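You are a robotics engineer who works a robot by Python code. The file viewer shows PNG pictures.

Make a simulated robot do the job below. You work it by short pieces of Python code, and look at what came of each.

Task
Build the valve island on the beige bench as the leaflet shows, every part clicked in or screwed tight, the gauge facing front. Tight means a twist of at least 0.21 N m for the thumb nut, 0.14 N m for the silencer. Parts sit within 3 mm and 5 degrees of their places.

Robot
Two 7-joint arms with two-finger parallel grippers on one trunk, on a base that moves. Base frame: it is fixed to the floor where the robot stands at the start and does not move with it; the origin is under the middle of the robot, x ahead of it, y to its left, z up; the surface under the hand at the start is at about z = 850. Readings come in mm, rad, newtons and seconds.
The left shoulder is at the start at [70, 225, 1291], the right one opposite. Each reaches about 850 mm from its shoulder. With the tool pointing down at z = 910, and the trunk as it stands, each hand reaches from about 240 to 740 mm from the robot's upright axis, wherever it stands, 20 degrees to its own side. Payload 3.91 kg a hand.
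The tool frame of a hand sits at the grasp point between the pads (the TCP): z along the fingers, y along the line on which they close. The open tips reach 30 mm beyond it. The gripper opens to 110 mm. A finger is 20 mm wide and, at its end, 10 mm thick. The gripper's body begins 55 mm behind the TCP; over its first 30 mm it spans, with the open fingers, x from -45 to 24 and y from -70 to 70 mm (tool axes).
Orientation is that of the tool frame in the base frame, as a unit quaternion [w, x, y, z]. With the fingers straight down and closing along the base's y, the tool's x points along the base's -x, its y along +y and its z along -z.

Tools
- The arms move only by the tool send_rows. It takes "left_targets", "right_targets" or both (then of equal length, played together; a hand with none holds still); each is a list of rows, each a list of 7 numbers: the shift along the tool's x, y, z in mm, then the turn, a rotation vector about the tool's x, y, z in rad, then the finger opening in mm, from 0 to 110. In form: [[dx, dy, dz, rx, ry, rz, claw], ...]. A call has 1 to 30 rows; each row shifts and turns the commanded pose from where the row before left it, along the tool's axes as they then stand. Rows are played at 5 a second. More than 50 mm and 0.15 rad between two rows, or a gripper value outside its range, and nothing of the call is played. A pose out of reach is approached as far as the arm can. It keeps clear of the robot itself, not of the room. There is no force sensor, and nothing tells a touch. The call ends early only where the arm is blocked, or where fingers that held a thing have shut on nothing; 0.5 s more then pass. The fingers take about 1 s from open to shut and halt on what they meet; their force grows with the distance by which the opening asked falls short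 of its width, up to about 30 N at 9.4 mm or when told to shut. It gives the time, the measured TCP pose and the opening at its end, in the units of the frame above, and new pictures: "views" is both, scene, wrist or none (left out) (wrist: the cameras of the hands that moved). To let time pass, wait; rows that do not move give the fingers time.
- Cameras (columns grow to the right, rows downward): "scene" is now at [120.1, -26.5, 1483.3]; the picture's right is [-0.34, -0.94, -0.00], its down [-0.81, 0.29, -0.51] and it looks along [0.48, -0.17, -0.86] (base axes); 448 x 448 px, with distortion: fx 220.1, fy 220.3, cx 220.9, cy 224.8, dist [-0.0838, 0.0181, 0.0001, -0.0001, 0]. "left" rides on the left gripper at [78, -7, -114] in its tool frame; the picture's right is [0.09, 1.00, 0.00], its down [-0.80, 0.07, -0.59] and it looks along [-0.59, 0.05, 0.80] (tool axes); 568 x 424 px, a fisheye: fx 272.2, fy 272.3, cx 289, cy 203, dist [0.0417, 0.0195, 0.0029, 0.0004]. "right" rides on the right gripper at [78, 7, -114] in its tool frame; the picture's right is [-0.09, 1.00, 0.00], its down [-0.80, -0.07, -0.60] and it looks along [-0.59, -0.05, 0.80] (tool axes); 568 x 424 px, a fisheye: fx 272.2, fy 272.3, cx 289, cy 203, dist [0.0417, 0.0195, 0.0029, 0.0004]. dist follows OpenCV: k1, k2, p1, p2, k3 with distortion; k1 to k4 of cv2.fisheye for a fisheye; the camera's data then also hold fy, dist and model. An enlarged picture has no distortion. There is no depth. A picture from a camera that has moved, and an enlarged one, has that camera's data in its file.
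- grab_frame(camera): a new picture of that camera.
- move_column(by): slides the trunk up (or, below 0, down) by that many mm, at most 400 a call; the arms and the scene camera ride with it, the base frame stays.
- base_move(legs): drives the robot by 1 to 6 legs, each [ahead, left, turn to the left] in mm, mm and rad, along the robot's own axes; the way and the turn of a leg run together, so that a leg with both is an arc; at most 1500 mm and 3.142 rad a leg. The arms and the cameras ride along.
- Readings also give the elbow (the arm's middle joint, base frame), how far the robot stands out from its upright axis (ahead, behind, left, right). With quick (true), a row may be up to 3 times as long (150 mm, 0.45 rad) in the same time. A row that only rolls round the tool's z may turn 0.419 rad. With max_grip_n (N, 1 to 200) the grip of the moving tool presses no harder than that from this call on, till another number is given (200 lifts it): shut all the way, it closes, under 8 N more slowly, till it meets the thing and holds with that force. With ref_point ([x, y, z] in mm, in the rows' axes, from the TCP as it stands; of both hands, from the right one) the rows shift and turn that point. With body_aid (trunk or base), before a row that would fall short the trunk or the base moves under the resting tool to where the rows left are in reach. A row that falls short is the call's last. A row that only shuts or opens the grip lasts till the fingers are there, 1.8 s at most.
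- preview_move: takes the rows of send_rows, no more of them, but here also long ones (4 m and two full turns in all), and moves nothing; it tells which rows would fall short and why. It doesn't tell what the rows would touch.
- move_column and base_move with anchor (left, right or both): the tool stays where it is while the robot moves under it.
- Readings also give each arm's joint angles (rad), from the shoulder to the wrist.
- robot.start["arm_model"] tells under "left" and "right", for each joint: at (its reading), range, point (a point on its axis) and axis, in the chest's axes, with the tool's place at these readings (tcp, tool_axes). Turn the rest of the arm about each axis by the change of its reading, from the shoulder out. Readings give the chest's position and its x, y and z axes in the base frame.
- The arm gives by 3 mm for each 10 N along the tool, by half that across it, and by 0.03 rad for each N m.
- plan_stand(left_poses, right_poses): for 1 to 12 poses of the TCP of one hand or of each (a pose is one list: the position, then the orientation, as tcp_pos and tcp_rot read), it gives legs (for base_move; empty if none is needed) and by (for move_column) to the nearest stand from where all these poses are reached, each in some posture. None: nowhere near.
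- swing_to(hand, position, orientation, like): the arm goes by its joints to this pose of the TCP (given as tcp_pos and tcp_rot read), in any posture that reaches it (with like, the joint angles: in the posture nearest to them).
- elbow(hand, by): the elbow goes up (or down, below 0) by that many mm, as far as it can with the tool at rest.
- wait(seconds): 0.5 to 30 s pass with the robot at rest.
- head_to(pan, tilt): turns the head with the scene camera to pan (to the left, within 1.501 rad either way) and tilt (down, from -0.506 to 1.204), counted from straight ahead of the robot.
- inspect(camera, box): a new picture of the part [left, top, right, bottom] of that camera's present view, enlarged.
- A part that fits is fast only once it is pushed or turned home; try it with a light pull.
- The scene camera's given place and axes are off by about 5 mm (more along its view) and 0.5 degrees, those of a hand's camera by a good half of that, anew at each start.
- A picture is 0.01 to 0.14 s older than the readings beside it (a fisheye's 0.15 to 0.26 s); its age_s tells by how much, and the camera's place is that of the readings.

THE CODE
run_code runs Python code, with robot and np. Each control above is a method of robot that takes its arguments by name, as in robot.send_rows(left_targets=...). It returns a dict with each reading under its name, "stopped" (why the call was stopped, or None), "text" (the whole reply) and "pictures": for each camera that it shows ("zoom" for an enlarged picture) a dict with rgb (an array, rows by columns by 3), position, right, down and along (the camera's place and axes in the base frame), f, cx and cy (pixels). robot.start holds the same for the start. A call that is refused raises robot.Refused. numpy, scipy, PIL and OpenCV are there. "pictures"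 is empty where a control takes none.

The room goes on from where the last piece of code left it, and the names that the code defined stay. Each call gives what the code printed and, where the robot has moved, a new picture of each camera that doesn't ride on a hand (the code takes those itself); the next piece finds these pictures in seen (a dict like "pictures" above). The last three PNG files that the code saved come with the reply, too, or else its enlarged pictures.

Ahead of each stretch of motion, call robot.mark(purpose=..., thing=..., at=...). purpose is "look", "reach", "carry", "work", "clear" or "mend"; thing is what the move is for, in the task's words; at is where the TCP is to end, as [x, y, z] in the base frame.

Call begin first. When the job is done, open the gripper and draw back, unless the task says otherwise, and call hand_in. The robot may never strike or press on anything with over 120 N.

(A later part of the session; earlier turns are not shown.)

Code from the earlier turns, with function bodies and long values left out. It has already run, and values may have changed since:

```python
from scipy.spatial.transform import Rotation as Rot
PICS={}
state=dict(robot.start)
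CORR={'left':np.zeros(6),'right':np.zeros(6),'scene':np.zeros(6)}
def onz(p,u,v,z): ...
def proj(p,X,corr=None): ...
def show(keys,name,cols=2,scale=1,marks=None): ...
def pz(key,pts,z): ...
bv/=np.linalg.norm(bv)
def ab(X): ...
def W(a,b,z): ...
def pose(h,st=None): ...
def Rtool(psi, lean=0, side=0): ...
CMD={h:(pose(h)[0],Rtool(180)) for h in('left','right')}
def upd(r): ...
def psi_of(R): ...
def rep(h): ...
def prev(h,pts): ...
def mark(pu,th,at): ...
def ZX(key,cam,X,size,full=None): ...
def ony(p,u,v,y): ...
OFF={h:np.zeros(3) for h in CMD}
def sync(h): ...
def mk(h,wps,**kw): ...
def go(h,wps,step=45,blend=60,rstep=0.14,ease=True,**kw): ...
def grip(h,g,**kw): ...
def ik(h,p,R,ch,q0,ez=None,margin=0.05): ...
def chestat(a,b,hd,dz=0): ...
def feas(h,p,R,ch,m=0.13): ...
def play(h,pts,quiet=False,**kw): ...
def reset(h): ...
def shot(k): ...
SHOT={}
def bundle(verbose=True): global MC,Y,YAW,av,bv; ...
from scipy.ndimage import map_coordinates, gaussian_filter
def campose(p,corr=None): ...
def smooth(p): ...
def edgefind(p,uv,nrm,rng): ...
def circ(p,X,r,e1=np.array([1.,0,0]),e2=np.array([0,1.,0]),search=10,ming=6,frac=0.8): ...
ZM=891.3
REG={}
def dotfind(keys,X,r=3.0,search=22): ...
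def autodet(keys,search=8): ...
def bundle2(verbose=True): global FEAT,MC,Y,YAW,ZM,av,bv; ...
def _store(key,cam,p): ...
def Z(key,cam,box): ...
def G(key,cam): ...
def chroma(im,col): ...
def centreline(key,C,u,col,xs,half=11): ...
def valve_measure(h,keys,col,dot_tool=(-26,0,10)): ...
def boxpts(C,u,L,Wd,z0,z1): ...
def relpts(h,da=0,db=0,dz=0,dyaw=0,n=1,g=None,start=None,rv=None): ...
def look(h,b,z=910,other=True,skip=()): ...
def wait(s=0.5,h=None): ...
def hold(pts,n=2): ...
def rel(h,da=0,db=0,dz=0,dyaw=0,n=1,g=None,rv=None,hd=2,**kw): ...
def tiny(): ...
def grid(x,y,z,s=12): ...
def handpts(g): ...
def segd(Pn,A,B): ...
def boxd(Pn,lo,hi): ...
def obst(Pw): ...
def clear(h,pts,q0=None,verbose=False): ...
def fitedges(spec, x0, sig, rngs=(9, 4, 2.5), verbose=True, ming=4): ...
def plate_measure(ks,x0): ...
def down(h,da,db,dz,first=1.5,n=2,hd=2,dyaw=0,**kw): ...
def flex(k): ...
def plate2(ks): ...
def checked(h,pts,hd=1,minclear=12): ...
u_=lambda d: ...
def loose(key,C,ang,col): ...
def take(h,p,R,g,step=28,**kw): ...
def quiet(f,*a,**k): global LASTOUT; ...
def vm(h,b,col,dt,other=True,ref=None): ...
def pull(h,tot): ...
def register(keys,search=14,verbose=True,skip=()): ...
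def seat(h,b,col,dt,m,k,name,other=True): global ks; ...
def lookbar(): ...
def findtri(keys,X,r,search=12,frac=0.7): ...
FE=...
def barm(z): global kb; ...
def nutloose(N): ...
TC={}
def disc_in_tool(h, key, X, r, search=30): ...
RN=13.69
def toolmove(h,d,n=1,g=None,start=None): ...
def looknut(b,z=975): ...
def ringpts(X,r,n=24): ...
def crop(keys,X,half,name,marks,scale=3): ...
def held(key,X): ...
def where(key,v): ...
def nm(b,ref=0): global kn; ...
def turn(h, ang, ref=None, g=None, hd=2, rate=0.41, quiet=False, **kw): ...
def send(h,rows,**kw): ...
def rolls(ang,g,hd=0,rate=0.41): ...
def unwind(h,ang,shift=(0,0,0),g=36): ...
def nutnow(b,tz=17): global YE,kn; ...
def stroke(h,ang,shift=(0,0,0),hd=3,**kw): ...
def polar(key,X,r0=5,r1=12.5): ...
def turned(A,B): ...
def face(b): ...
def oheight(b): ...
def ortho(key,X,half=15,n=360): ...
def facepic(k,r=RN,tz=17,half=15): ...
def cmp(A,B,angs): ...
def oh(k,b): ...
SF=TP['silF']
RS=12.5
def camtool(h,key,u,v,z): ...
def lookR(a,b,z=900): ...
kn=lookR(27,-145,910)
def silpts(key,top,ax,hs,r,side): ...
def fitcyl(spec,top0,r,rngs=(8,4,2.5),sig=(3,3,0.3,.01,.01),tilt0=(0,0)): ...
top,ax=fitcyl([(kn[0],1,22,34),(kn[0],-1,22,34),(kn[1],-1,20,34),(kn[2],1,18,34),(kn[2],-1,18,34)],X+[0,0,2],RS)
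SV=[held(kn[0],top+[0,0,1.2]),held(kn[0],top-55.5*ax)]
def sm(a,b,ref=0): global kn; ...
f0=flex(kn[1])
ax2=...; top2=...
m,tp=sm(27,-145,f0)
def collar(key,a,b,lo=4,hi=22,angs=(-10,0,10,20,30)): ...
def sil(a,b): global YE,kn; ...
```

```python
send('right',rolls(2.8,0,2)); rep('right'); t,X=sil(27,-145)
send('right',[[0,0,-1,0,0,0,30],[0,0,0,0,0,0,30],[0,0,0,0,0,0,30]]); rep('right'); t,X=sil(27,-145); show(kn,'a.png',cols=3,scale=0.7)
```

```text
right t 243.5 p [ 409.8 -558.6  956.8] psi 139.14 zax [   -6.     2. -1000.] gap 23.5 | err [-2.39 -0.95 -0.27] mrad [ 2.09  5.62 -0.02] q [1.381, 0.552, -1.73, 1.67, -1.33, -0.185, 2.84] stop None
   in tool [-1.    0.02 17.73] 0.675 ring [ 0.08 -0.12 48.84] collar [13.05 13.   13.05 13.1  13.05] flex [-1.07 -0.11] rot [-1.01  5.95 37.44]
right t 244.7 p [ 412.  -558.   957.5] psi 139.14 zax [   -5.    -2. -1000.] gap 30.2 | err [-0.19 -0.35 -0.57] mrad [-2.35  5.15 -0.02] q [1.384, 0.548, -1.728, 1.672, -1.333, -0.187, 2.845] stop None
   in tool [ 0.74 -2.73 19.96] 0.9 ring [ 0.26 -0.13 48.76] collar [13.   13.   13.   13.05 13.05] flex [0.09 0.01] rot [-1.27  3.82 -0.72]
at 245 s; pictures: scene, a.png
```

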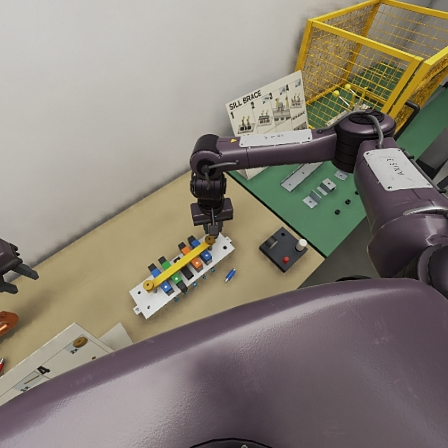

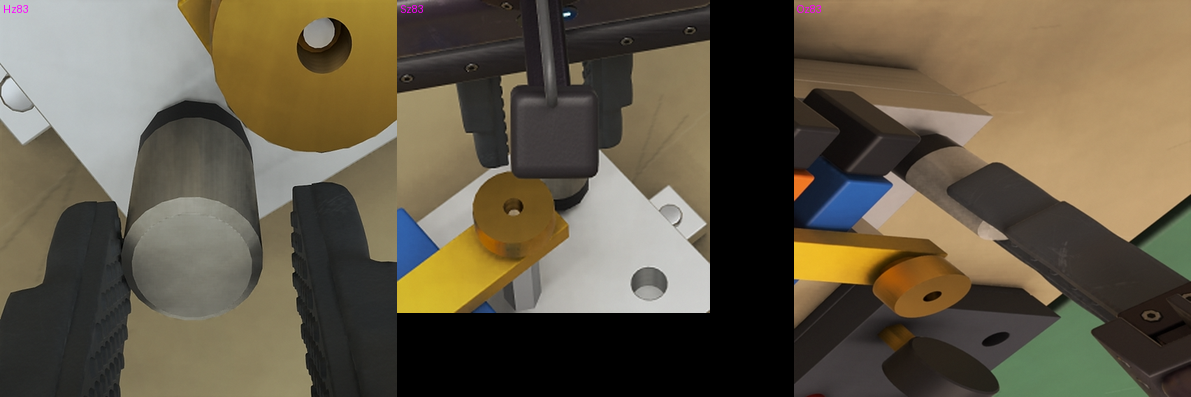

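```python
AX=np.array([-0.9,0.0,17.8])
send('right',[[t[0]-AX[0],t[1]-AX[1],1.0,0,0,-0.14,30]]+rolls(-5.46,30,2)); rep('right'); t,X=sil(27,-145)
d=t-AX; stroke('right',5.6,(0.8*d[0],0.8*d[1],d[2]),hd=2); t,X=sil(27,-145)
unwind('right',5.6,g=30); t,X=sil(27,-145); show(kn,'a.png',cols=3,scale=0.6)
```

```text
right t 248.6 p [ 409.3 -558.7  956.5] psi 100.14 zax [    0.     0. -1000.] gap 30.2 | err [ 0.13 -0.06 -0.57] mrad [0.   0.   2.43] q [1.808, 0.37, -2.321, 1.763, -0.881, 0.096, -2.531] stop None
   in tool [-0.72  0.67 18.22] 0.925 ring [-0.09 -0.3  47.73] collar [13.   12.95 13.   13.05 13.  ] flex [0.02 0.32] rot [-0.8  -0.01  0.6 ]
right t 253.1 p [ 408.6 -558.5  955.6] psi 139.04 zax [   -1.    -2. -1000.] gap 23.5 | err [-1.07 -0.1  -0.45] mrad [-1.87  0.7  -1.89] q [1.403, 0.553, -1.759, 1.682, -1.307, -0.175, 2.848] stop None
   in tool [-1.18  0.05 18.2 ] 0.75 ring [ 0.17 -0.19 47.51] collar [11.65 11.7  11.7  11.7  11.8 ] flex [-0.6 -0.6] rot [-2.28 -0.3  29.44]
right t 257.5 p [ 410.2 -558.5  955.5] psi 100.23 zax [   -5.    -3. -1000.] gap 30.5 | err [ 0.53 -0.1  -0.55] mrad [-3.31  5.39  3.97] q [1.785, 0.384, -2.288, 1.751, -0.916, 0.087, -2.552] stop None
   in tool [-0.77  0.31 18.73] 0.95 ring [ 0.74  0.08 47.95] collar [11.8  11.9  11.85 11.85 11.95] flex [ 0.55 -0.08] rot [-2.47  3.86  2.76]
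at 258 s; pictures: scene, a.png
```

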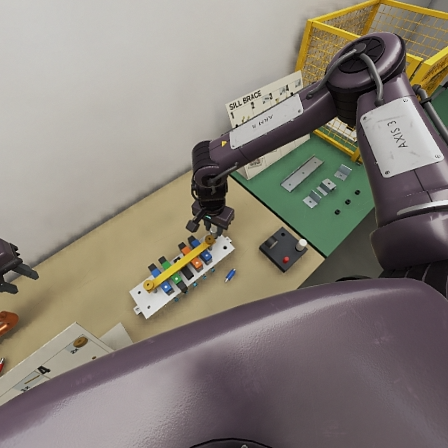

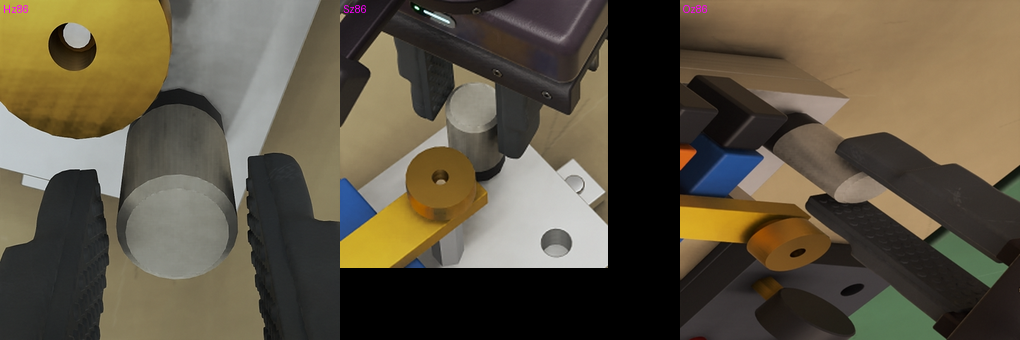

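```python
print('collar in tray',collar('St',-184.6,-334.9,lo=-13,hi=2)+ZM-875.2)
AX[2]=18.5
for j in range(2):
    d=t-AX; stroke('right',5.6,(0.8*d[0],0.8*d[1],d[2]),hd=2); t,X=sil(27,-145)
    unwind('right',5.6,g=30); t,X=sil(27,-145)
show(kn,'a.png',cols=3,scale=0.6)
```

```text
collar in tray [9.91 9.86 9.91 9.76 9.76]
right t 262.6 p [ 410.6 -559.2  953.7] psi 139.14 zax [   -1.    -4. -1000.] gap 23.3 | err [ 0.7  -0.94 -1.52] mrad [-3.75  1.4  -0.02] q [1.384, 0.553, -1.744, 1.679, -1.318, -0.194, 2.847] stop None
   in tool [-0.5  -0.01 18.04] 0.8 ring [ 0.36 -0.12 46.17] collar [10.6  10.6  10.65 10.65 10.6 ] flex [-0.17  0.72] rot [-3.83  2.81 -1.41]
right t 267.7 p [ 411.3 -558.1  955.7] psi 99.82 zax [   -1.    -2. -1000.] gap 29.4 | err [1.4  0.16 0.48] mrad [-1.53  1.29 -3.2 ] q [1.81, 0.367, -2.32, 1.759, -0.887, 0.099, -2.524] stop None
   in tool [-1.77  0.35 20.38] 0.925 ring [-0.25 -0.3  44.79] collar [10.5  10.45 10.5  10.55 10.55] flex [ 0.1  -0.49] rot [-3.43  2.71 -3.85]
right t 271.8 p [ 411.5 -558.4  953. ] psi 139.87 zax [   -1.     3. -1000.] gap 23.4 | err [1.2  0.49 0.26] mrad [ 2.57  1.18 12.63] q [1.393, 0.553, -1.758, 1.677, -1.304, -0.182, 2.829] stop None
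   in tool [-0.93 -0.08 17.54] 0.8 ring [ 0.06 -0.31 45.86] collar [10.25 10.25 10.3  10.25 10.3 ] flex [ 0.2  -0.08] rot [-1.97  0.89 28.32]
right t 276.1 p [ 410.9 -558.7  951.4] psi 100.23 zax [   -4.    -2. -1000.] gap 30.5 | err [ 0.6   0.19 -1.34] mrad [-1.78  4.1   3.97] q [1.778, 0.379, -2.293, 1.744, -0.909, 0.086, -2.552] stop None
   in tool [-0.27 -0.78 16.34] 0.925 ring [-0.19 -0.39 45.46] collar [10.2  10.2  10.25 10.25 10.25] flex [ 0.46 -0.15] rot [-2.99  3.09  2.73]
at 276 s; pictures: scene, a.png
```

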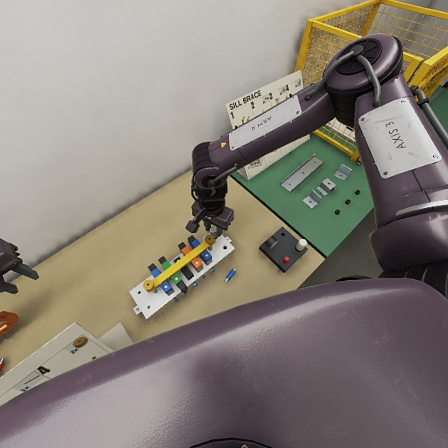

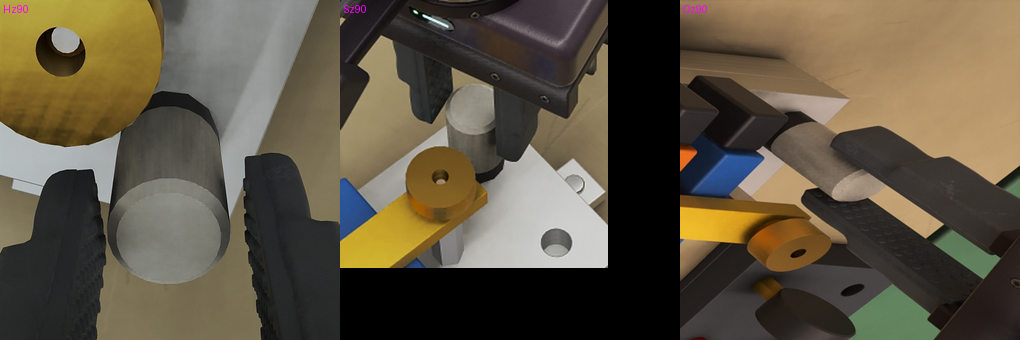

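```python
mark('clear','silencer',W(27,-150,1010)); OFF['right']=np.array([0,-0.5,-0.5]); c0=CMD['right'][0]+OFF['right']
mark('reach','silencer',SF+[0,0,15])
checked('right',mk('right',[(c0+[0,0,28],None,30),(c0+[0,0,55]-12*bv,None,32),(SF+[0,0,85],Rtool(60),40),(SF+[0,0,38],Rtool(55))],blend=40),hd=3)
ZX('Rs','right',SF,110); t,X,fr=disc_in_tool('right','Rs',SF-[0,0,2],RS); print(t,X,fr); assert np.hypot(t[0],t[1])<5 and 33<t[2]<45
d=t-[-0.9,0,17.5]; pts=toolmove('right',d,2,34); play('right',hold(pts+[(*pts[-1][:2],0)],1))
p,R=pose('right'); ZX('Rs','right',p+R@[0,0,16],110); t,X,fr=disc_in_tool('right','Rs',p+R@[-1,0,17.8],RS); print(t,X,fr)
assert 22<state['right_finger_gap']<26.5
mark('carry','silencer',W(-27,-145,958)); OFF['right']=np.array([-1.5,-1.5,-0.5]); c0=CMD['right'][0]+OFF['right']
FE=[f for f in FE if not(f[0]==27 and f[1]<0)]
checked('right',mk('right',[(c0+[0,0,35],),(c0+[0,0,70],Rtool(62)),(W(-29,-155,1020),Rtool(100)),(W(-27,-145.5,976),Rtool(106))],blend=40),hd=3)
kn=lookR(-27,-145,912)
p,R=pose('right'); t,X,fr=disc_in_tool('right',kn[0],p+R@[-1,0,17.8],RS); print(t,ab(X),fr)
show(kn,'a.png',cols=3,scale=0.8,marks=np.r_[ringpts(X,RS,8),ringpts(X-[0,0,35],RS,8)])
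```

```text
{'gun_hand': (516, 0), 'gun_arm': (567, 0), 'leaf_hand': (285, 0), 'leaf_arm': (339, 0), 'wall_hand': (274, 0), 'wall_arm': (296, 0)} q [ 2.06  1.5  -2.55  2.12 -1.13 -0.21 -2.53] elbow [-433. -408. 1346.]
right t 279.3 p [ 167.6 -703.6  961.6] psi 55.28 zax [    1.    -2. -1000.] gap 40.3 | err [ 1.85 -1.23  1.03] mrad [-1.77 -0.92  4.93] q [1.803, 1.503, -2.269, 2.115, -1.152, -0.225, -2.531] stop None
[-1.08 -3.85 41.75] [ 164.24 -704.1   919.89] 0.975
right t 280.8 p [ 164.4 -700.9  936.9] psi 55.28 zax [   -2.    -1. -1000.] gap 23.5 | err [ 1.9  -0.59  0.58] mrad [-0.92  1.77  4.93] q [1.628, 1.478, -2.183, 2.082, -1.073, -0.258, -2.553] stop None
[-1.62 -0.03 17.33] [ 163.02 -702.76  919.85] 0.8
{'gun_hand': (539, 9), 'gun_arm': (579, 9), 'leaf_hand': (282, 9), 'leaf_arm': (332, 9), 'wall_hand': (325, 9), 'wall_arm': (343, 9)} q [ 1.64  0.62 -2.01  1.95 -1.17 -0.1  -2.68] elbow [-182. -355. 1353.]
right t 284.1 p [ 360.7 -545.7  978.6] psi 106.26 zax [    2.    -1. -1000.] gap 23.5 | err [2.   0.77 2.1 ] mrad [-1.2  -1.6   4.54] q [1.655, 0.613, -2.023, 1.958, -1.169, -0.091, -2.667] stop None
reg ['H91', 'H91w', 'H91x'] 3 rms px 0.07 [-0.39 -1.19 -1.46  0.84 -0.37  0.39]
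reg ['S91'] 3 rms px 0.07 [ 0.01 -0.1   0.07  0.09  0.06  0.32]
reg ['O91', 'O91w'] 5 rms px 0.16 [ 0.3   1.05  0.37 -1.32  0.18 -1.5 ]
[-1.57 -0.07 17.42] [ -23.79 -141.92  961.62] 0.8
at 284 s; pictures: scene, a.png
```

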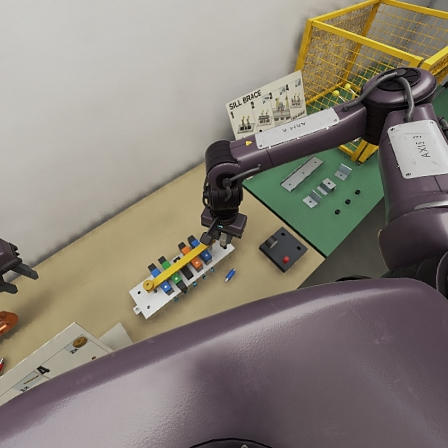

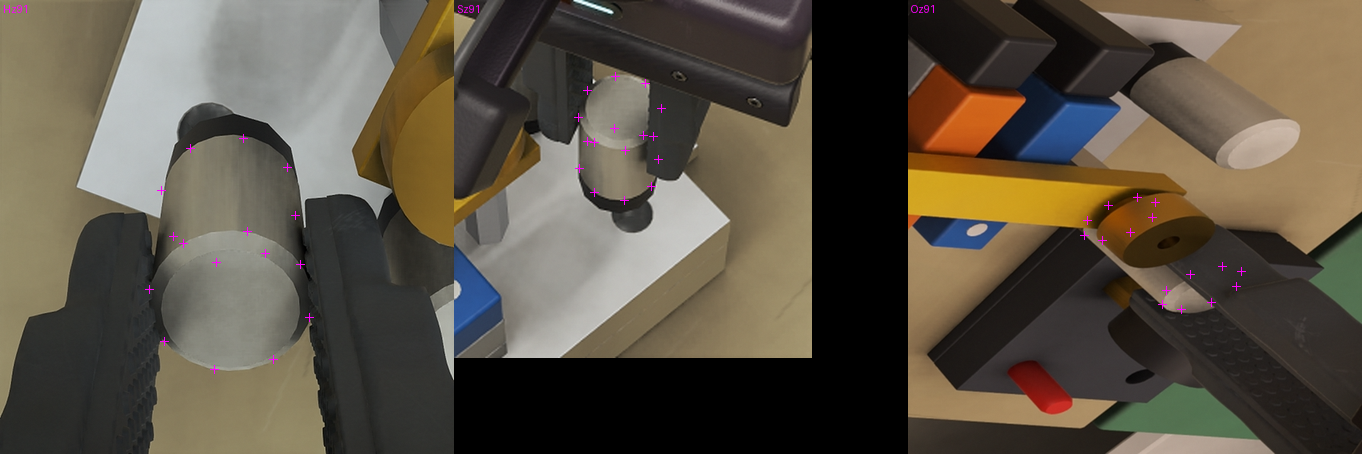

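```python
top,ax=fitcyl([(kn[0],1,22,34),(kn[0],-1,22,34),(kn[1],-1,16,34),(kn[2],-1,8,30)],X+[0,0,2],RS,rngs=(4,2.5),sig=(3,3,.3,.004,.004)); print(ab(top),ab(top-55.5*ax))
SV=[held(kn[0],top+[0,0,1.2]),held(kn[0],top-55.5*ax)]; m=ab(top-55.5*ax)-[-27,-145,ZM]; assert np.hypot(m[0]-3,m[1]-3.4)<0.8
rel('right',-m[0],-m[1],2.5-m[2],n=2,hd=3); m,tp=sm(-27,-145); f0=flex(kn[1]); tiny()
if np.hypot(m[0],m[1])>1.3:
    rel('right',-m[0],-m[1],-0.5,n=1); m,tp=sm(-27,-145); f0=flex(kn[1])
assert np.hypot(m[0],m[1])<1.5
down('right',-m[0],-m[1],-5.7-m[2],first=0.7); m,tp=sm(-27,-145,f0)
print(collar(kn[1],-27,-145)); show(kn,'a.png',cols=3,scale=0.6)
```

```text
cyl res [('Hz91', 1, 0.0), ('Hz91', -1, 0.2), ('Sz91', -1, 0.0)]
[ -23.66 -141.91  963.62] [ -23.37 -141.78  908.12]
right t 285.2 p [ 355.2 -549.4  963.7] psi 106.26 zax [    2.    -1. -1000.] gap 23.5 | err [ 0.7  -0.48  2.16] mrad [-1.2  -1.6   4.54] q [1.623, 0.621, -2.046, 1.946, -1.14, -0.122, -2.691] stop None
stub end [-0.86 -2.22  1.99] top [-1.11 -2.33 58.69] flex [-169.22  202.88] nreg 3
right t 285.9 p [ 355.8 -545.9  963. ] psi 106.26 zax [    2.    -1. -1000.] gap 23.5 | err [0.02 1.01 1.96] mrad [-1.2  -1.6   4.54] q [1.621, 0.614, -2.044, 1.944, -1.14, -0.124, -2.686] stop None
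stub end [-0.15  0.46  1.57] top [-0.47  0.37 58.27] flex [-169.08  202.9 ] nreg 3
right t 287.0 p [ 355.6 -546.4  957.2] psi 106.10 zax [    2.    -4. -1000.] gap 23.4 | err [-0.24  0.98  3.43] mrad [-4.01 -1.99  1.74] q [1.609, 0.609, -2.049, 1.93, -1.129, -0.133, -2.695] stop None
stub end [ 0.56 -0.28 -3.99] top [ 0.19 -0.29 52.71] flex [ 0.2  -0.17] nreg 3
[14.35 14.55 14.6  14.55 14.45]
at 287 s; pictures: scene, a.png
```

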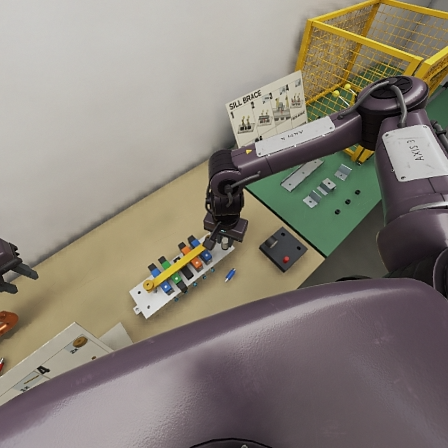

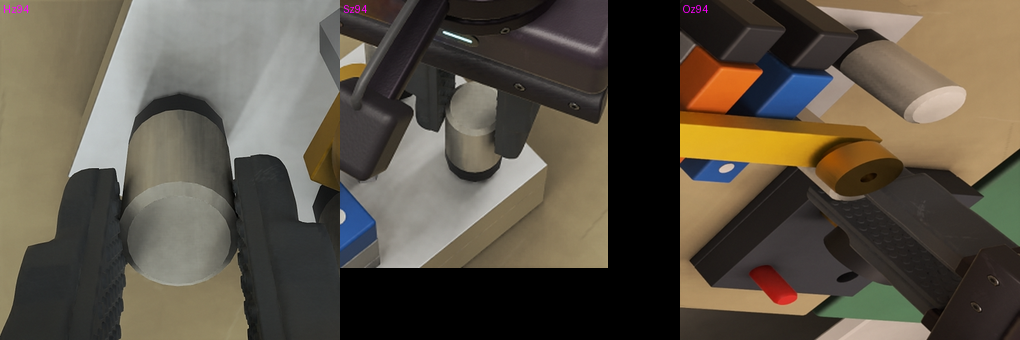

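```python
def sil(a,b):
    global kn,YE,COL
    kn=quiet(lookR,a,b,912); p,R=pose('right'); t,X,fr=disc_in_tool('right',kn[0],p+R@[0,0,17],RS)
    COL=np.median(collar(kn[1],a,b)); print('   in tool',t,fr,'ring',ab(X)-[a,b,ZM],'collar',COL,'flex',flex(kn[1])-f0); return t,X
mark('work','silencer',W(-27,-145,953))
send('right',[[0,0,0.8,0,0,0.14,0]]+rolls(5.46,0,1)+[[0,0,0,0,0,0,30]]*2,ref_point=[-0.6,0,0]); rep('right'); t,X=sil(-27,-145)
send('right',[[0.9*(t[0]-AX[0]),0.9*(t[1]-AX[1]),0,0,0,-0.14,30]]+rolls(-5.46,30,2)); rep('right'); t,X=sil(-27,-145); tiny()
assert COL<13.9
for j in range(2):
    c=COL; d=t-AX; stroke('right',5.6,(0.8*d[0],0.8*d[1],d[2]),hd=0)
    unwind('right',5.6,g=30); t,X=sil(-27,-145); tiny(); assert c-COL>0.6
show(kn,'a.png',cols=3,scale=0.6)
```

```text
right t 291.1 p [ 354.4 -548.7  953.5] psi 145.31 zax [    0.     0. -1000.] gap 29.7 | err [-1.11 -1.08  0.53] mrad [0.   0.   2.83] q [1.407, 0.674, -1.817, 1.901, -1.278, -0.236, 2.829] stop None
   in tool [-2.33  2.27 13.33] 0.9 ring [ 0.5  -0.01 48.34] collar 13.25 flex [-0.47  0.51]
right t 294.8 p [ 358.7 -547.8  953.3] psi 106.10 zax [   -4.    -5. -1000.] gap 29.7 | err [ 0.97 -1.12  0.33] mrad [-4.79  3.61  1.74] q [1.749, 0.52, -2.236, 1.939, -0.983, -0.056, -2.627] stop None
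   in tool [-1.78 -1.12 13.44] 0.95 ring [ 0.24 -0.27 48.24] collar 13.3 flex [-0.45 -1.  ]
right t 298.9 p [ 357.6 -548.4  957. ] psi 144.98 zax [    4.     1. -1000.] gap 23.4 | err [ 0.54 -0.8  -0.43] mrad [ 0.71 -4.41 -2.9 ] q [1.379, 0.679, -1.768, 1.899, -1.311, -0.248, 2.827] stop None
right t 302.8 p [ 357.6 -548.2  956.9] psi 106.26 zax [   -2.    -3. -1000.] gap 30.4 | err [ 0.54 -0.6  -0.53] mrad [-3.19  2.41  4.54] q [1.751, 0.529, -2.232, 1.941, -0.986, -0.052, -2.634] stop None
   in tool [-1.02 -0.24 19.73] 0.95 ring [ 1.11 -0.35 46.42] collar 11.85 flex [ 0.02 -0.08]
right t 306.9 p [ 357.  -547.4  954. ] psi 144.83 zax [    4.     1. -1000.] gap 23.4 | err [ 0.09  0.35 -1.6 ] mrad [ 0.71 -4.42 -5.41] q [1.368, 0.679, -1.763, 1.895, -1.311, -0.253, 2.827] stop None
right t 310.8 p [ 356.6 -549.   954.7] psi 106.83 zax [   -1.    -2. -1000.] gap 30.4 | err [-0.31 -1.25 -0.9 ] mrad [-1.6   1.2  14.54] q [1.742, 0.531, -2.238, 1.937, -0.977, -0.063, -2.649] stop None
   in tool [-0.4   1.02 18.83] 0.975 ring [ 1.45 -0.27 44.86] collar 10.8 flex [0.69 1.13]
at 311 s; pictures: scene, a.png
```

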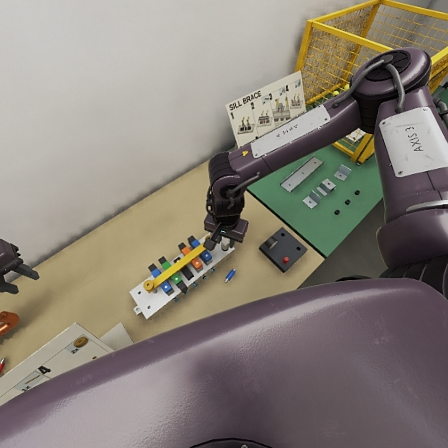

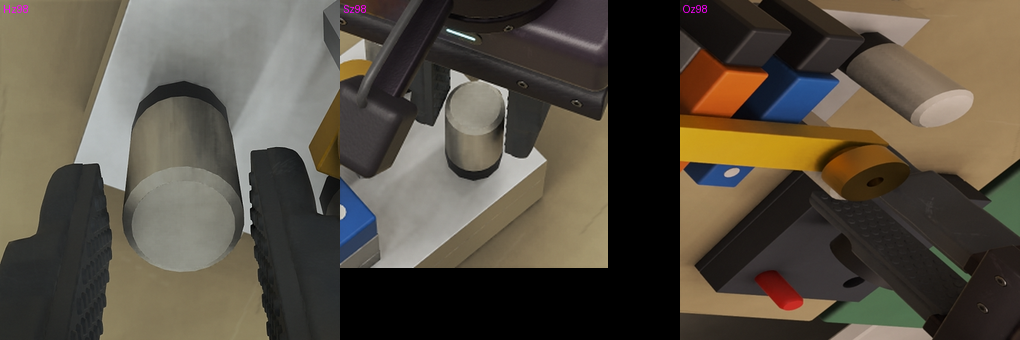

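```python
d=t-AX; stroke('right',3.2,(0.8*d[0],0.8*d[1],d[2]),hd=3); t,X=sil(-27,-145); ka=list(kn)
send('right',rolls(0.785,0,3,0.27)); rep('right'); t,X=sil(-27,-145)
crop([ka[1],kn[1]],W(-27,-145,ZM+8),60,'a.png',None,scale=4)
```

```text
right t 314.6 p [ 357.1 -548.4  955.3] psi -76.44 zax [   -4.     1. -1000.] gap 23.5 | err [-0.48 -1.26  0.63] mrad [ 0.94  4.37 15.77] q [1.429, 0.66, -1.836, 1.895, -1.272, -0.216, 0.426] stop None
   in tool [-1.07  0.04 19.28] 0.75 ring [-0.74 -0.02 45.55] collar 10.2 flex [-0.23  0.03]
right t 316.1 p [ 356.5 -547.9  955.7] psi 238.41 zax [   -2.    -1. -1000.] gap 23.5 | err [-1.08 -0.76  1.03] mrad [-0.96  1.75 12.8 ] q [1.449, 0.654, -1.862, 1.899, -1.253, -0.209, 1.223] stop None
Traceback (most recent call last):
  File "code110", line 3, in <module>
    send('right',rolls(0.785,0,3,0.27)); rep('right'); t,X=sil(-27,-145)
                                                           ~~~^^^^^^^^^^
  File "code109", line 4, in sil
    kn=quiet(lookR,a,b,912); p,R=pose('right'); t,X,fr=disc_in_tool('right',kn[0],p+R@[0,0,17],RS)
                                                       ~~~~~~~~~~~~^^^^^^^^^^^^^^^^^^^^^^^^^^^^^^^
  File "code74", line 15, in disc_in_tool
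    c=circ(key,X,r,search=search if it==0 else 2,frac=0.35); _,d=ray(key,*c[:2]); X=o+d*np.linalg.norm(X-o)*r/(r+c[2])
                                                                          ~^^^^
TypeError: 'NoneType' object is not subscriptable
at 316 s; pictures: scene, 1499_zoom.png, 1501_zoom.png, 1503_zoom.png
```

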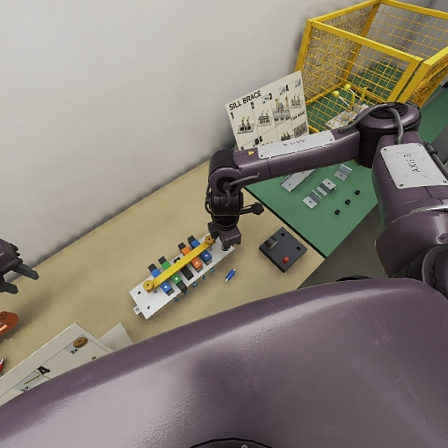

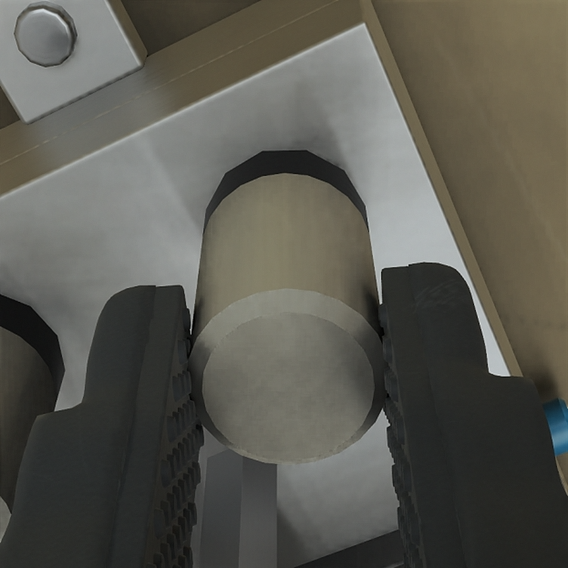

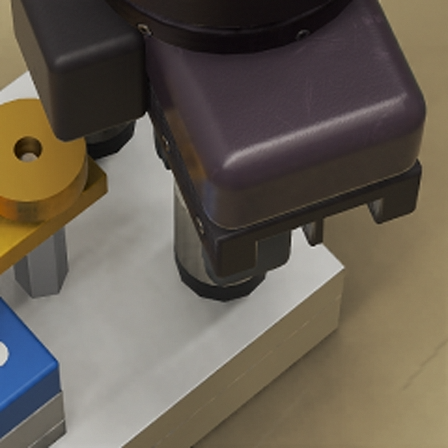

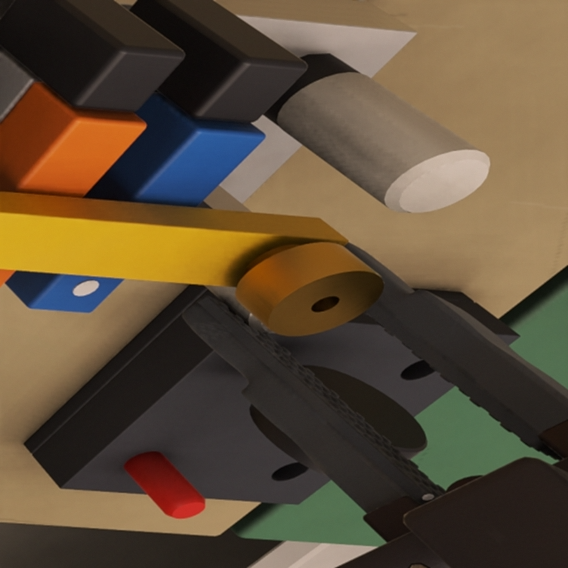

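```python
def facets(k,h='left',r=RN,tz=17,X=None,Ns=(12,16,20,24,28,32,36,48)):
    if X is None:
        p,R=pose(h,PICS[k]['st']); t,X,fr=disc_in_tool(h,k,p+R@[0,0,tz],r)
    th=np.radians(np.arange(0,360,1.)); U=np.c_[np.cos(th),np.sin(th),0*th]; uv=proj(k,X+r*U); dv=proj(k,X+(r+1)*U)-uv; sc=np.linalg.norm(dv,axis=1)
    d,s=edgefind(k,uv,dv/sc[:,None],2.5); d=d/sc; w=((s>5)&(np.abs(d)<0.22)).astype(float)
    d=(d-gaussian_filter(d*w,10,mode='wrap')/(gaussian_filter(w,10,mode='wrap')+1e-6))*w
    out={N:(d*np.exp(1j*N*th)).sum()/w.sum()*2 for N in range(10,50)}; best=sorted(out,key=lambda N:-abs(out[N]))[:2]
    return [(N,round(abs(out[N]),3),round(np.degrees(np.angle(out[N]))/N%(360/N),1)) for N in best],out
for k in['Hz51','Hz52','Hz53','Hz54','Hz55','Hz56','Hz57','F58','Hz59','F60','Hz61','Hz62','Hz71','Hz72','Hz73','Hz74','Hz75','Hz76']:
    try: b_,o=facets(k); print(k,'psi %.1f'%psi_of(pose('left',PICS[k]['st'])[1]),[tuple(float(x) for x in e) for e in b_])
    except Exception as e: print(k,'fail',e)
crop([ka[1],kn[1]],W(-27,-145,ZM+8),60,'a.png',None,scale=3)
```

```text
Hz51 psi 167.3 [(10.0, 0.017, 23.0), (18.0, 0.016, 12.2)]
Hz52 psi 128.2 [(26.0, 0.026, 10.2), (23.0, 0.024, 7.9)]
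Hz53 psi 167.0 [(24.0, 0.024, 3.5), (20.0, 0.018, 4.1)]
Hz54 psi 128.0 [(14.0, 0.022, 0.7), (10.0, 0.021, 15.4)]
Hz55 psi -55.0 [(23.0, 0.021, 6.5), (32.0, 0.016, 9.9)]
Hz56 psi 259.1 [(21.0, 0.021, 5.7), (24.0, 0.019, 5.8)]
Hz57 psi 213.0 [(24.0, 0.019, 3.6), (23.0, 0.016, 3.7)]
F58 psi 213.0 [(24.0, 0.014, 4.2), (23.0, 0.013, 3.9)]
Hz59 psi 200.4 [(10.0, 0.019, 22.1), (26.0, 0.019, 11.1)]
F60 psi 200.4 [(18.0, 0.014, 9.9), (16.0, 0.014, 20.8)]
Hz61 psi 166.1 [(16.0, 0.029, 9.1), (19.0, 0.024, 13.9)]
Hz62 psi 166.1 [(23.0, 0.023, 14.5), (24.0, 0.022, 13.7)]
Hz71 psi 172.2 [(10.0, 0.025, 28.8), (12.0, 0.021, 9.8)]
Hz72 psi 133.1 [(24.0, 0.02, 1.0), (21.0, 0.018, 13.2)]
Hz73 psi 172.1 [(29.0, 0.022, 12.4), (23.0, 0.022, 12.6)]
Hz74 psi 133.3 [(23.0, 0.018, 11.7), (48.0, 0.016, 2.0)]
Hz75 psi 247.2 [(48.0, 0.015, 2.3), (23.0, 0.014, 9.8)]
Hz76 psi 172.2 [(16.0, 0.029, 14.8), (14.0, 0.021, 2.8)]
at 316 s; pictures: a.png
```

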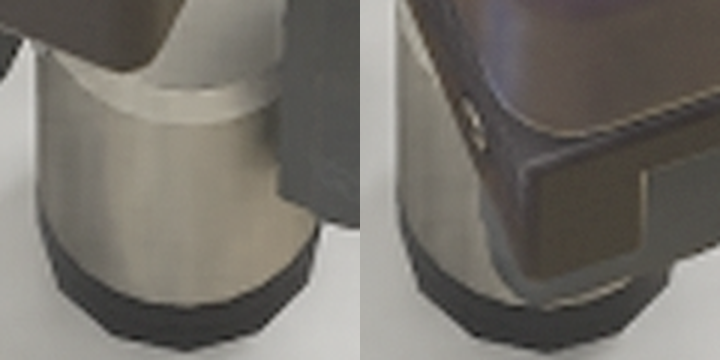

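```python
mark('clear','silencer',W(-27,-145,985))
send('right',[[0,0,0,0,0,0,30]]); OFF['right']=np.array([0,-0.8,0.3]); c0=CMD['right'][0]+OFF['right']
mark('reach','thumb nut',W(0,-106,981))
checked('right',mk('right',[(c0+[0,0,16],None,31),(W(-27,-145,988),Rtool(226),42),(W(0,-106,985),Rtool(224),42)],step=18,blend=10),hd=2)
def nutR(b):
    global kn,YE
    kn=quiet(lookR,0,b,960); p,R=pose('right'); ZX(kn[0],'right',p+R@[0,0,19],90); t,X,fr=disc_in_tool('right',kn[0],W(0,b,ZM+73.2),RN)
    Rc=campose(kn[0])[1]@(TC['right'][1]@Rot.from_rotvec(CORR['right'][3:]).as_matrix()).T; e=Rot.from_matrix(Rc@CMD['right'][1].T).as_rotvec()*1000; YE=e[2]
    b_,o=facets(kn[0],X=X); print('   in tool',t,'top',ab(X)-[0,b,ZM],'nreg',len(REG.get(shot(kn[0]),[])),'rot',e,'facets',[tuple(float(x) for x in e) for e in b_]); return t,X
t,X=nutR(-106); show(kn+[kn[0].replace('z','')],'a.png',cols=4,scale=0.7)
```

```text
{'gun_hand': (517, 6), 'gun_arm': (537, 6), 'leaf_hand': (270, 6), 'leaf_arm': (296, 6), 'wall_hand': (299, 6), 'wall_arm': (314, 6)} q [ 1.47  0.51 -1.78  1.84 -1.34 -0.15  1.57] elbow [-158. -333. 1316.]
right t 318.9 p [ 391.7 -514.7  985.5] psi 224.16 zax [   -2.     4. -1000.] gap 42.5 | err [ 0.29 -0.98  0.8 ] mrad [3.71 1.5  2.72] q [1.581, 0.496, -1.906, 1.862, -1.248, -0.084, 1.597] stop None
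   in tool [ 0.58 -0.14 22.53] top [ 0.54 -1.55 71.57] nreg 0 rot [3.58 0.68 2.2 ] facets [(48.0, 0.017, 2.8), (29.0, 0.01, 0.5)]
at 319 s; pictures: scene, a.png
```

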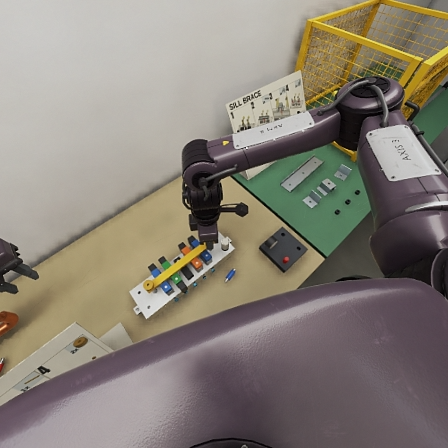

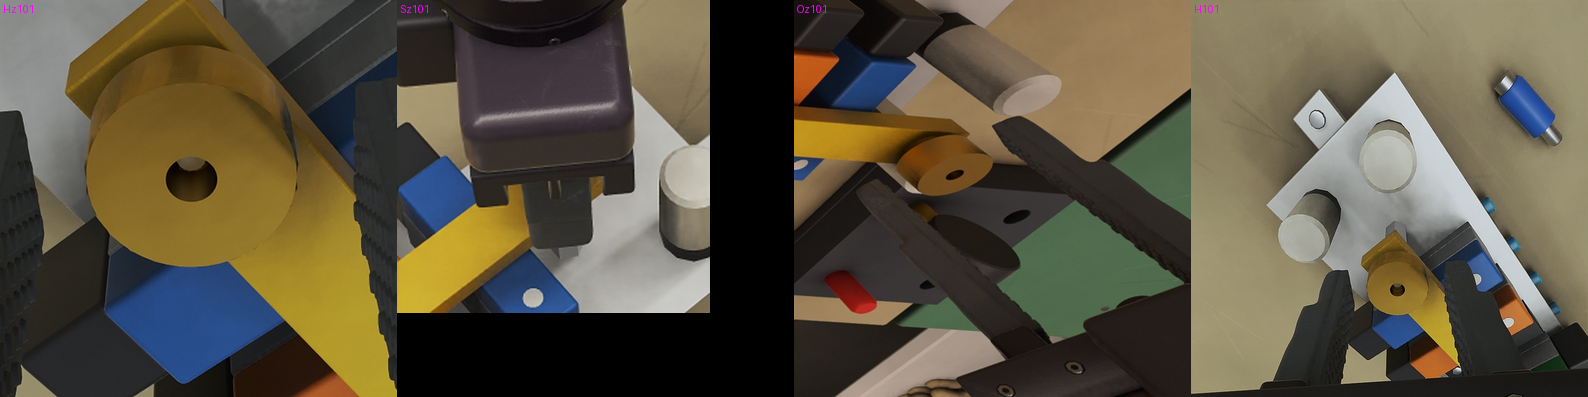

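```python
def yawerr(h,segs):
    f=G('_y',h); out=[]
    for A,Bp in segs:
        A=W(*A,ZM);Bp=W(*Bp,ZM); ZX('_z',h,(A+Bp)/2,130,full=f); Pn=np.linspace(A,Bp,60); uv=proj('_z',Pn); t=uv[-1]-uv[0]; n=np.tile(np.array([t[1],-t[0]])/np.linalg.norm(t),(60,1))
        ok=(uv.min(1)>12)&(uv.max(1)<556); d,s=edgefind('_z',uv,n,12); i=np.arange(60); ok&=np.abs(d-np.median(d[ok]))<3
        for _ in range(2): c=np.polyfit(i[ok],d[ok],1); ok&=np.abs(d-np.polyval(c,i))<0.6
        Q=pz('_z',(uv+np.polyval(c,i)[:,None]*n)[[0,-1]],ZM); u=Q[1]-Q[0]; v=Bp-A; e=np.arctan2(v[0]*u[1]-v[1]*u[0],u@v)
        Rc=campose('_z')[1]@(TC[h][1]@Rot.from_rotvec(CORR[h][3:]).as_matrix()).T
        out.append((Rot.from_matrix(Rc@CMD[h][1].T).as_rotvec()[2]-e)*1000)
    return np.round(out,1)
SEG=[((-49.4,-164),(-49.4,-105)),((-46,-167.3),(46,-167.3))]
mark('work','thumb nut',W(0,-106,980))
send('right',[[t[0]+0.9,t[1],t[2]-16.5,0,0,0,34]]+[[0,0,0,0,0,0,0]]*2); rep('right'); print(yawerr('right',SEG)); t,X=nutR(-106)
for j in range(3):
    send('right',rolls(0.095,0,3)); rep('right'); print(yawerr('right',SEG)); t,X=nutR(-106)
tiny()
```

```text
right t 320.0 p [ 390.7 -514.7  980.6] psi 224.16 zax [   -3.     3. -1000.] gap 26.4 | err [0.26 0.15 1.93] mrad [2.96 3.35 2.72] q [1.569, 0.496, -1.913, 1.857, -1.239, -0.096, 1.59] stop None
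[2.5 3.3]
   in tool [-0.33  0.07 16.27] top [-0.05  0.07 72.94] nreg 4 rot [1.7  1.22 2.89] facets [(14.0, 0.021, 8.0), (16.0, 0.018, 21.0)]
right t 320.9 p [ 390.8 -514.6  980.5] psi 219.15 zax [   -3.     1. -1000.] gap 26.2 | err [0.36 0.25 1.83] mrad [ 1.23  2.55 10.41] q [1.559, 0.497, -1.901, 1.855, -1.25, -0.105, 1.676] stop None
[11. 12.]
   in tool [-0.25  0.06 16.31] top [-0.01  0.07 72.71] nreg 4 rot [ 1.68  1.09 10.58] facets [(18.0, 0.02, 7.2), (24.0, 0.015, 7.0)]
right t 321.8 p [ 390.4 -514.9  980.4] psi 213.61 zax [   -4.    -1. -1000.] gap 26.9 | err [-0.04 -0.05  1.73] mrad [-1.14  3.84  8.61] q [1.548, 0.499, -1.887, 1.852, -1.262, -0.112, 1.768] stop None
[10.  10.8]
   in tool [-0.81  0.07 16.23] top [-0.    0.12 72.79] nreg 4 rot [-0.48  1.88 10.04] facets [(24.0, 0.017, 1.7), (26.0, 0.017, 10.8)]
right t 322.7 p [ 391.  -514.5  980.3] psi 208.02 zax [   -5.    -5. -1000.] gap 26.9 | err [0.56 0.35 1.63] mrad [-5.32  4.87  6.04] q [1.536, 0.497, -1.873, 1.848, -1.274, -0.119, 1.864] stop None
[6.4 7.2]
   in tool [-0.06  0.04 16.1 ] top [-0.05 -0.03 72.91] nreg 5 rot [-1.87  3.63  6.68] facets [(23.0, 0.017, 2.5), (48.0, 0.016, 1.7)]
at 323 s; pictures: scene, a.png
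```

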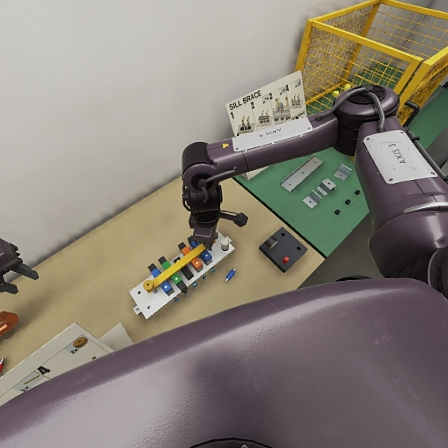

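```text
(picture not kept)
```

```python
mark('reach','thumb nut',W(0,106,981))
send('right',[[0,0,0,0,0,0,38]]); OFF['right']=np.array([0,0,1]); c0=CMD['right'][0]+OFF['right']
checked('right',mk('right',[(c0+[0,0,32],Rtool(211),40),(W(0,106,1016),Rtool(236),42),(W(0,106,998),Rtool(238),42)],blend=20),hd=3)
t,X=nutR(106); show(kn+[kn[0].replace('z','')],'a.png',cols=4,scale=0.6)
assert np.hypot(t[0],t[1])<6 and 28<t[2]<42
d=t-[-0.5,0,16.5]; send('right',[[*(d/2),0,0,0,40],[*(d/2),0,0,0,36]]+[[0,0,0,0,0,0,0]]*2); rep('right'); t,X=nutR(106)
```

```text
{'gun_hand': (333, 7), 'gun_arm': (350, 7), 'leaf_hand': (67, 7), 'leaf_arm': (99, 7), 'wall_hand': (299, 4), 'wall_arm': (319, 0)} q [ 1.55 -0.13 -1.82  1.61 -1.32 -0.03  1.75] elbow [ -66. -163. 1333.]
right t 326.1 p [ 433.3 -304.8  996.7] psi 238.31 zax [    2.     1. -1000.] gap 40.8 | err [ 0.39  1.82 -0.3 ] mrad [ 0.97 -1.75  5.4 ] q [1.662, -0.168, -1.922, 1.639, -1.197, 0.058, 1.799] stop None
Traceback (most recent call last):
  File "code114", line 5, in <module>
    t,X=nutR(106); show(kn+[kn[0].replace('z','')],'a.png',cols=4,scale=0.6)
        ~~~~^^^^^
  File "code112", line 8, in nutR
    kn=quiet(lookR,0,b,960); p,R=pose('right'); ZX(kn[0],'right',p+R@[0,0,19],90); t,X,fr=disc_in_tool('right',kn[0],W(0,b,ZM+73.2),RN)
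                                                                                          ~~~~~~~~~~~~^^^^^^^^^^^^^^^^^^^^^^^^^^^^^^^^^
  File "code74", line 15, in disc_in_tool
    c=circ(key,X,r,search=search if it==0 else 2,frac=0.35); _,d=ray(key,*c[:2]); X=o+d*np.linalg.norm(X-o)*r/(r+c[2])
                                                                          ~^^^^
TypeError: 'NoneType' object is not subscriptable
at 326 s; pictures: scene, 1626_zoom.png, 1628_zoom.png, 1630_zoom.png
```

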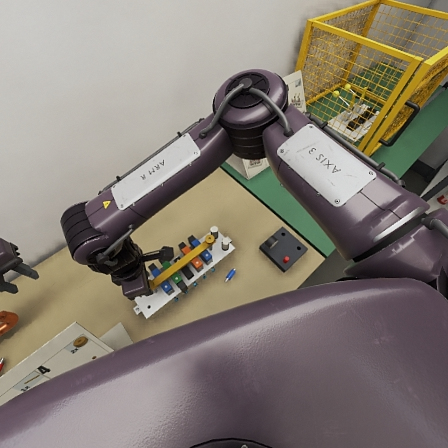

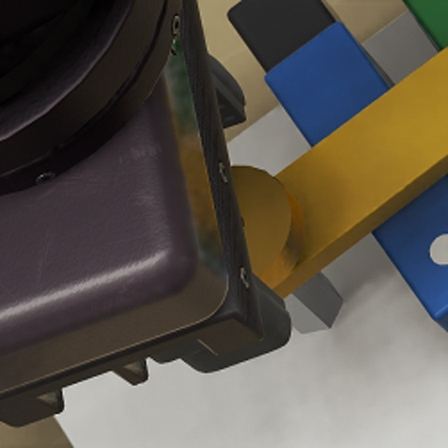

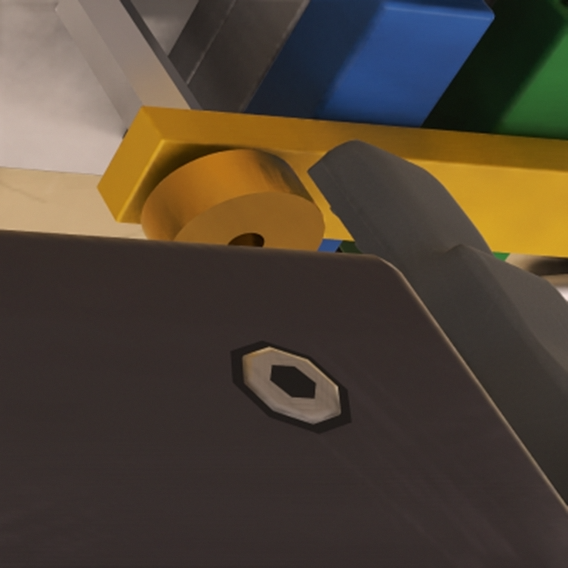

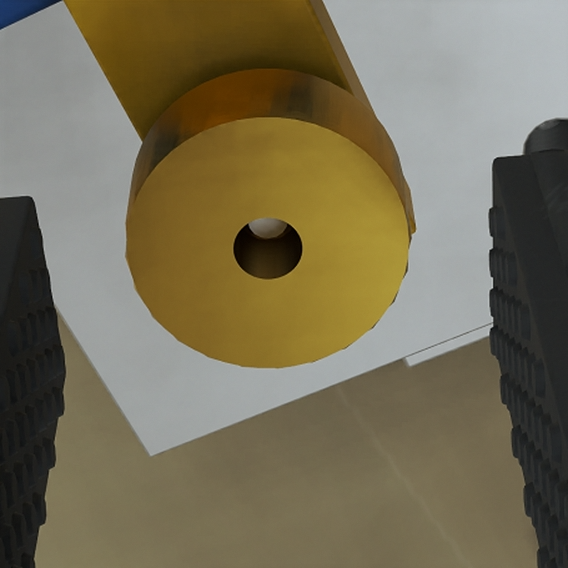

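```python
t,X,fr=disc_in_tool('right',kn[0],onz(kn[0],268,248,ZM+73.2),RN,search=3); print(t,ab(X),fr)
assert np.hypot(t[0],t[1])<6 and 28<t[2]<42
mark('work','thumb nut',W(0,106,980))
d=t-[-0.5,0,16.5]; send('right',[[*(d/2),0,0,0,40],[*(d/2),0,0,0,36]]+[[0,0,0,0,0,0,0]]*2); rep('right')
def yawreg():
    global kn
    kn=quiet(lookR,0,106,960); Rc=campose(kn[0])[1]@(TC['right'][1]@Rot.from_rotvec(CORR['right'][3:]).as_matrix()).T; e=Rot.from_matrix(Rc@CMD['right'][1].T).as_rotvec()*1000; print('  nreg',len(REG.get(shot(kn[0]),[])),e); return e[2]
y0=yawreg()
for j in range(6):
    send('right',rolls(0.09,0,3)); rep('right'); y=yawreg()
    if y-y0>7.8: break
show(kn[:1],'a.png',scale=0.5)
```

```text
Traceback (most recent call last):
  File "code115", line 2, in <module>
    t,X,fr=disc_in_tool('right',kn[0],onz(kn[0],268,248,ZM+73.2),RN,search=3); print(t,ab(X),fr)
           ~~~~~~~~~~~~^^^^^^^^^^^^^^^^^^^^^^^^^^^^^^^^^^^^^^^^^^^^^^^^^^^^^^
  File "code74", line 15, in disc_in_tool
    c=circ(key,X,r,search=search if it==0 else 2,frac=0.35); _,d=ray(key,*c[:2]); X=o+d*np.linalg.norm(X-o)*r/(r+c[2])
                                                                          ~^^^^
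TypeError: 'NoneType' object is not subscriptable
at 326 s; pictures: none, as the robot has not moved
```

```python
k=kn[0]; print(SHOT.get(shot(k)),[(a,ab(b).round()) for a,b,c in REG.get(shot(k),[])],PICS[k]['f'])
for dz in(-6,-4,-2,0,2,4,6):
    X=onz(k,268,248,ZM+73.2+dz); c=circ(k,X,RN,search=3,frac=0.3); print(dz,ab(X),c and np.round(c,2))
```

```text
[10.5  -0.07 -9.39 -0.03 -0.07  0.  ] [('H106', array([ 27., 145., 891.])), ('H106', array([-26.,  36., 937.])), ('H106', array([-26.,  73., 937.])), ('H106w', array([ 27., 145., 891.])), ('H106w', array([-26.,  36., 937.])), ('H106x', array([ 27., 145., 891.])), ('H106x', array([-26.,  73., 937.]))] 1663.2
-6 [  5.33 112.31 957.86] None
-4 [  4.7  111.35 959.86] None
-2 [  4.07 110.38 961.86] None
0 [  3.44 109.42 963.86] None
2 [  2.81 108.45 965.86] None
4 [  2.17 107.49 967.86] None
6 [  1.54 106.52 969.86] None
at 326 s; pictures: none, as the robot has not moved
```

```python
print(SHOT[shot(k)]*[1,1,1,1e3,1e3,1e3]); SHOT.pop(shot(k)); mk_=[W(a,b,ZM+z) for a,b,z,r_ in FE]+[W(0,106,ZM+73.2)]
print(PICS['H106']['position'],PICS['H106']['age_s'],pose('right')[0]+pose('right')[1]@TC['right'][0])
show(['H106','S106','O106w'],'a.png',cols=3,marks=mk_)
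```

```text
[ 10.5   -0.07  -9.39 -25.75 -73.92   0.18]
[ 386.2 -369.  1111.6] 0.245 [ 387.01 -367.99 1110.53]
at 326 s; pictures: a.png
```

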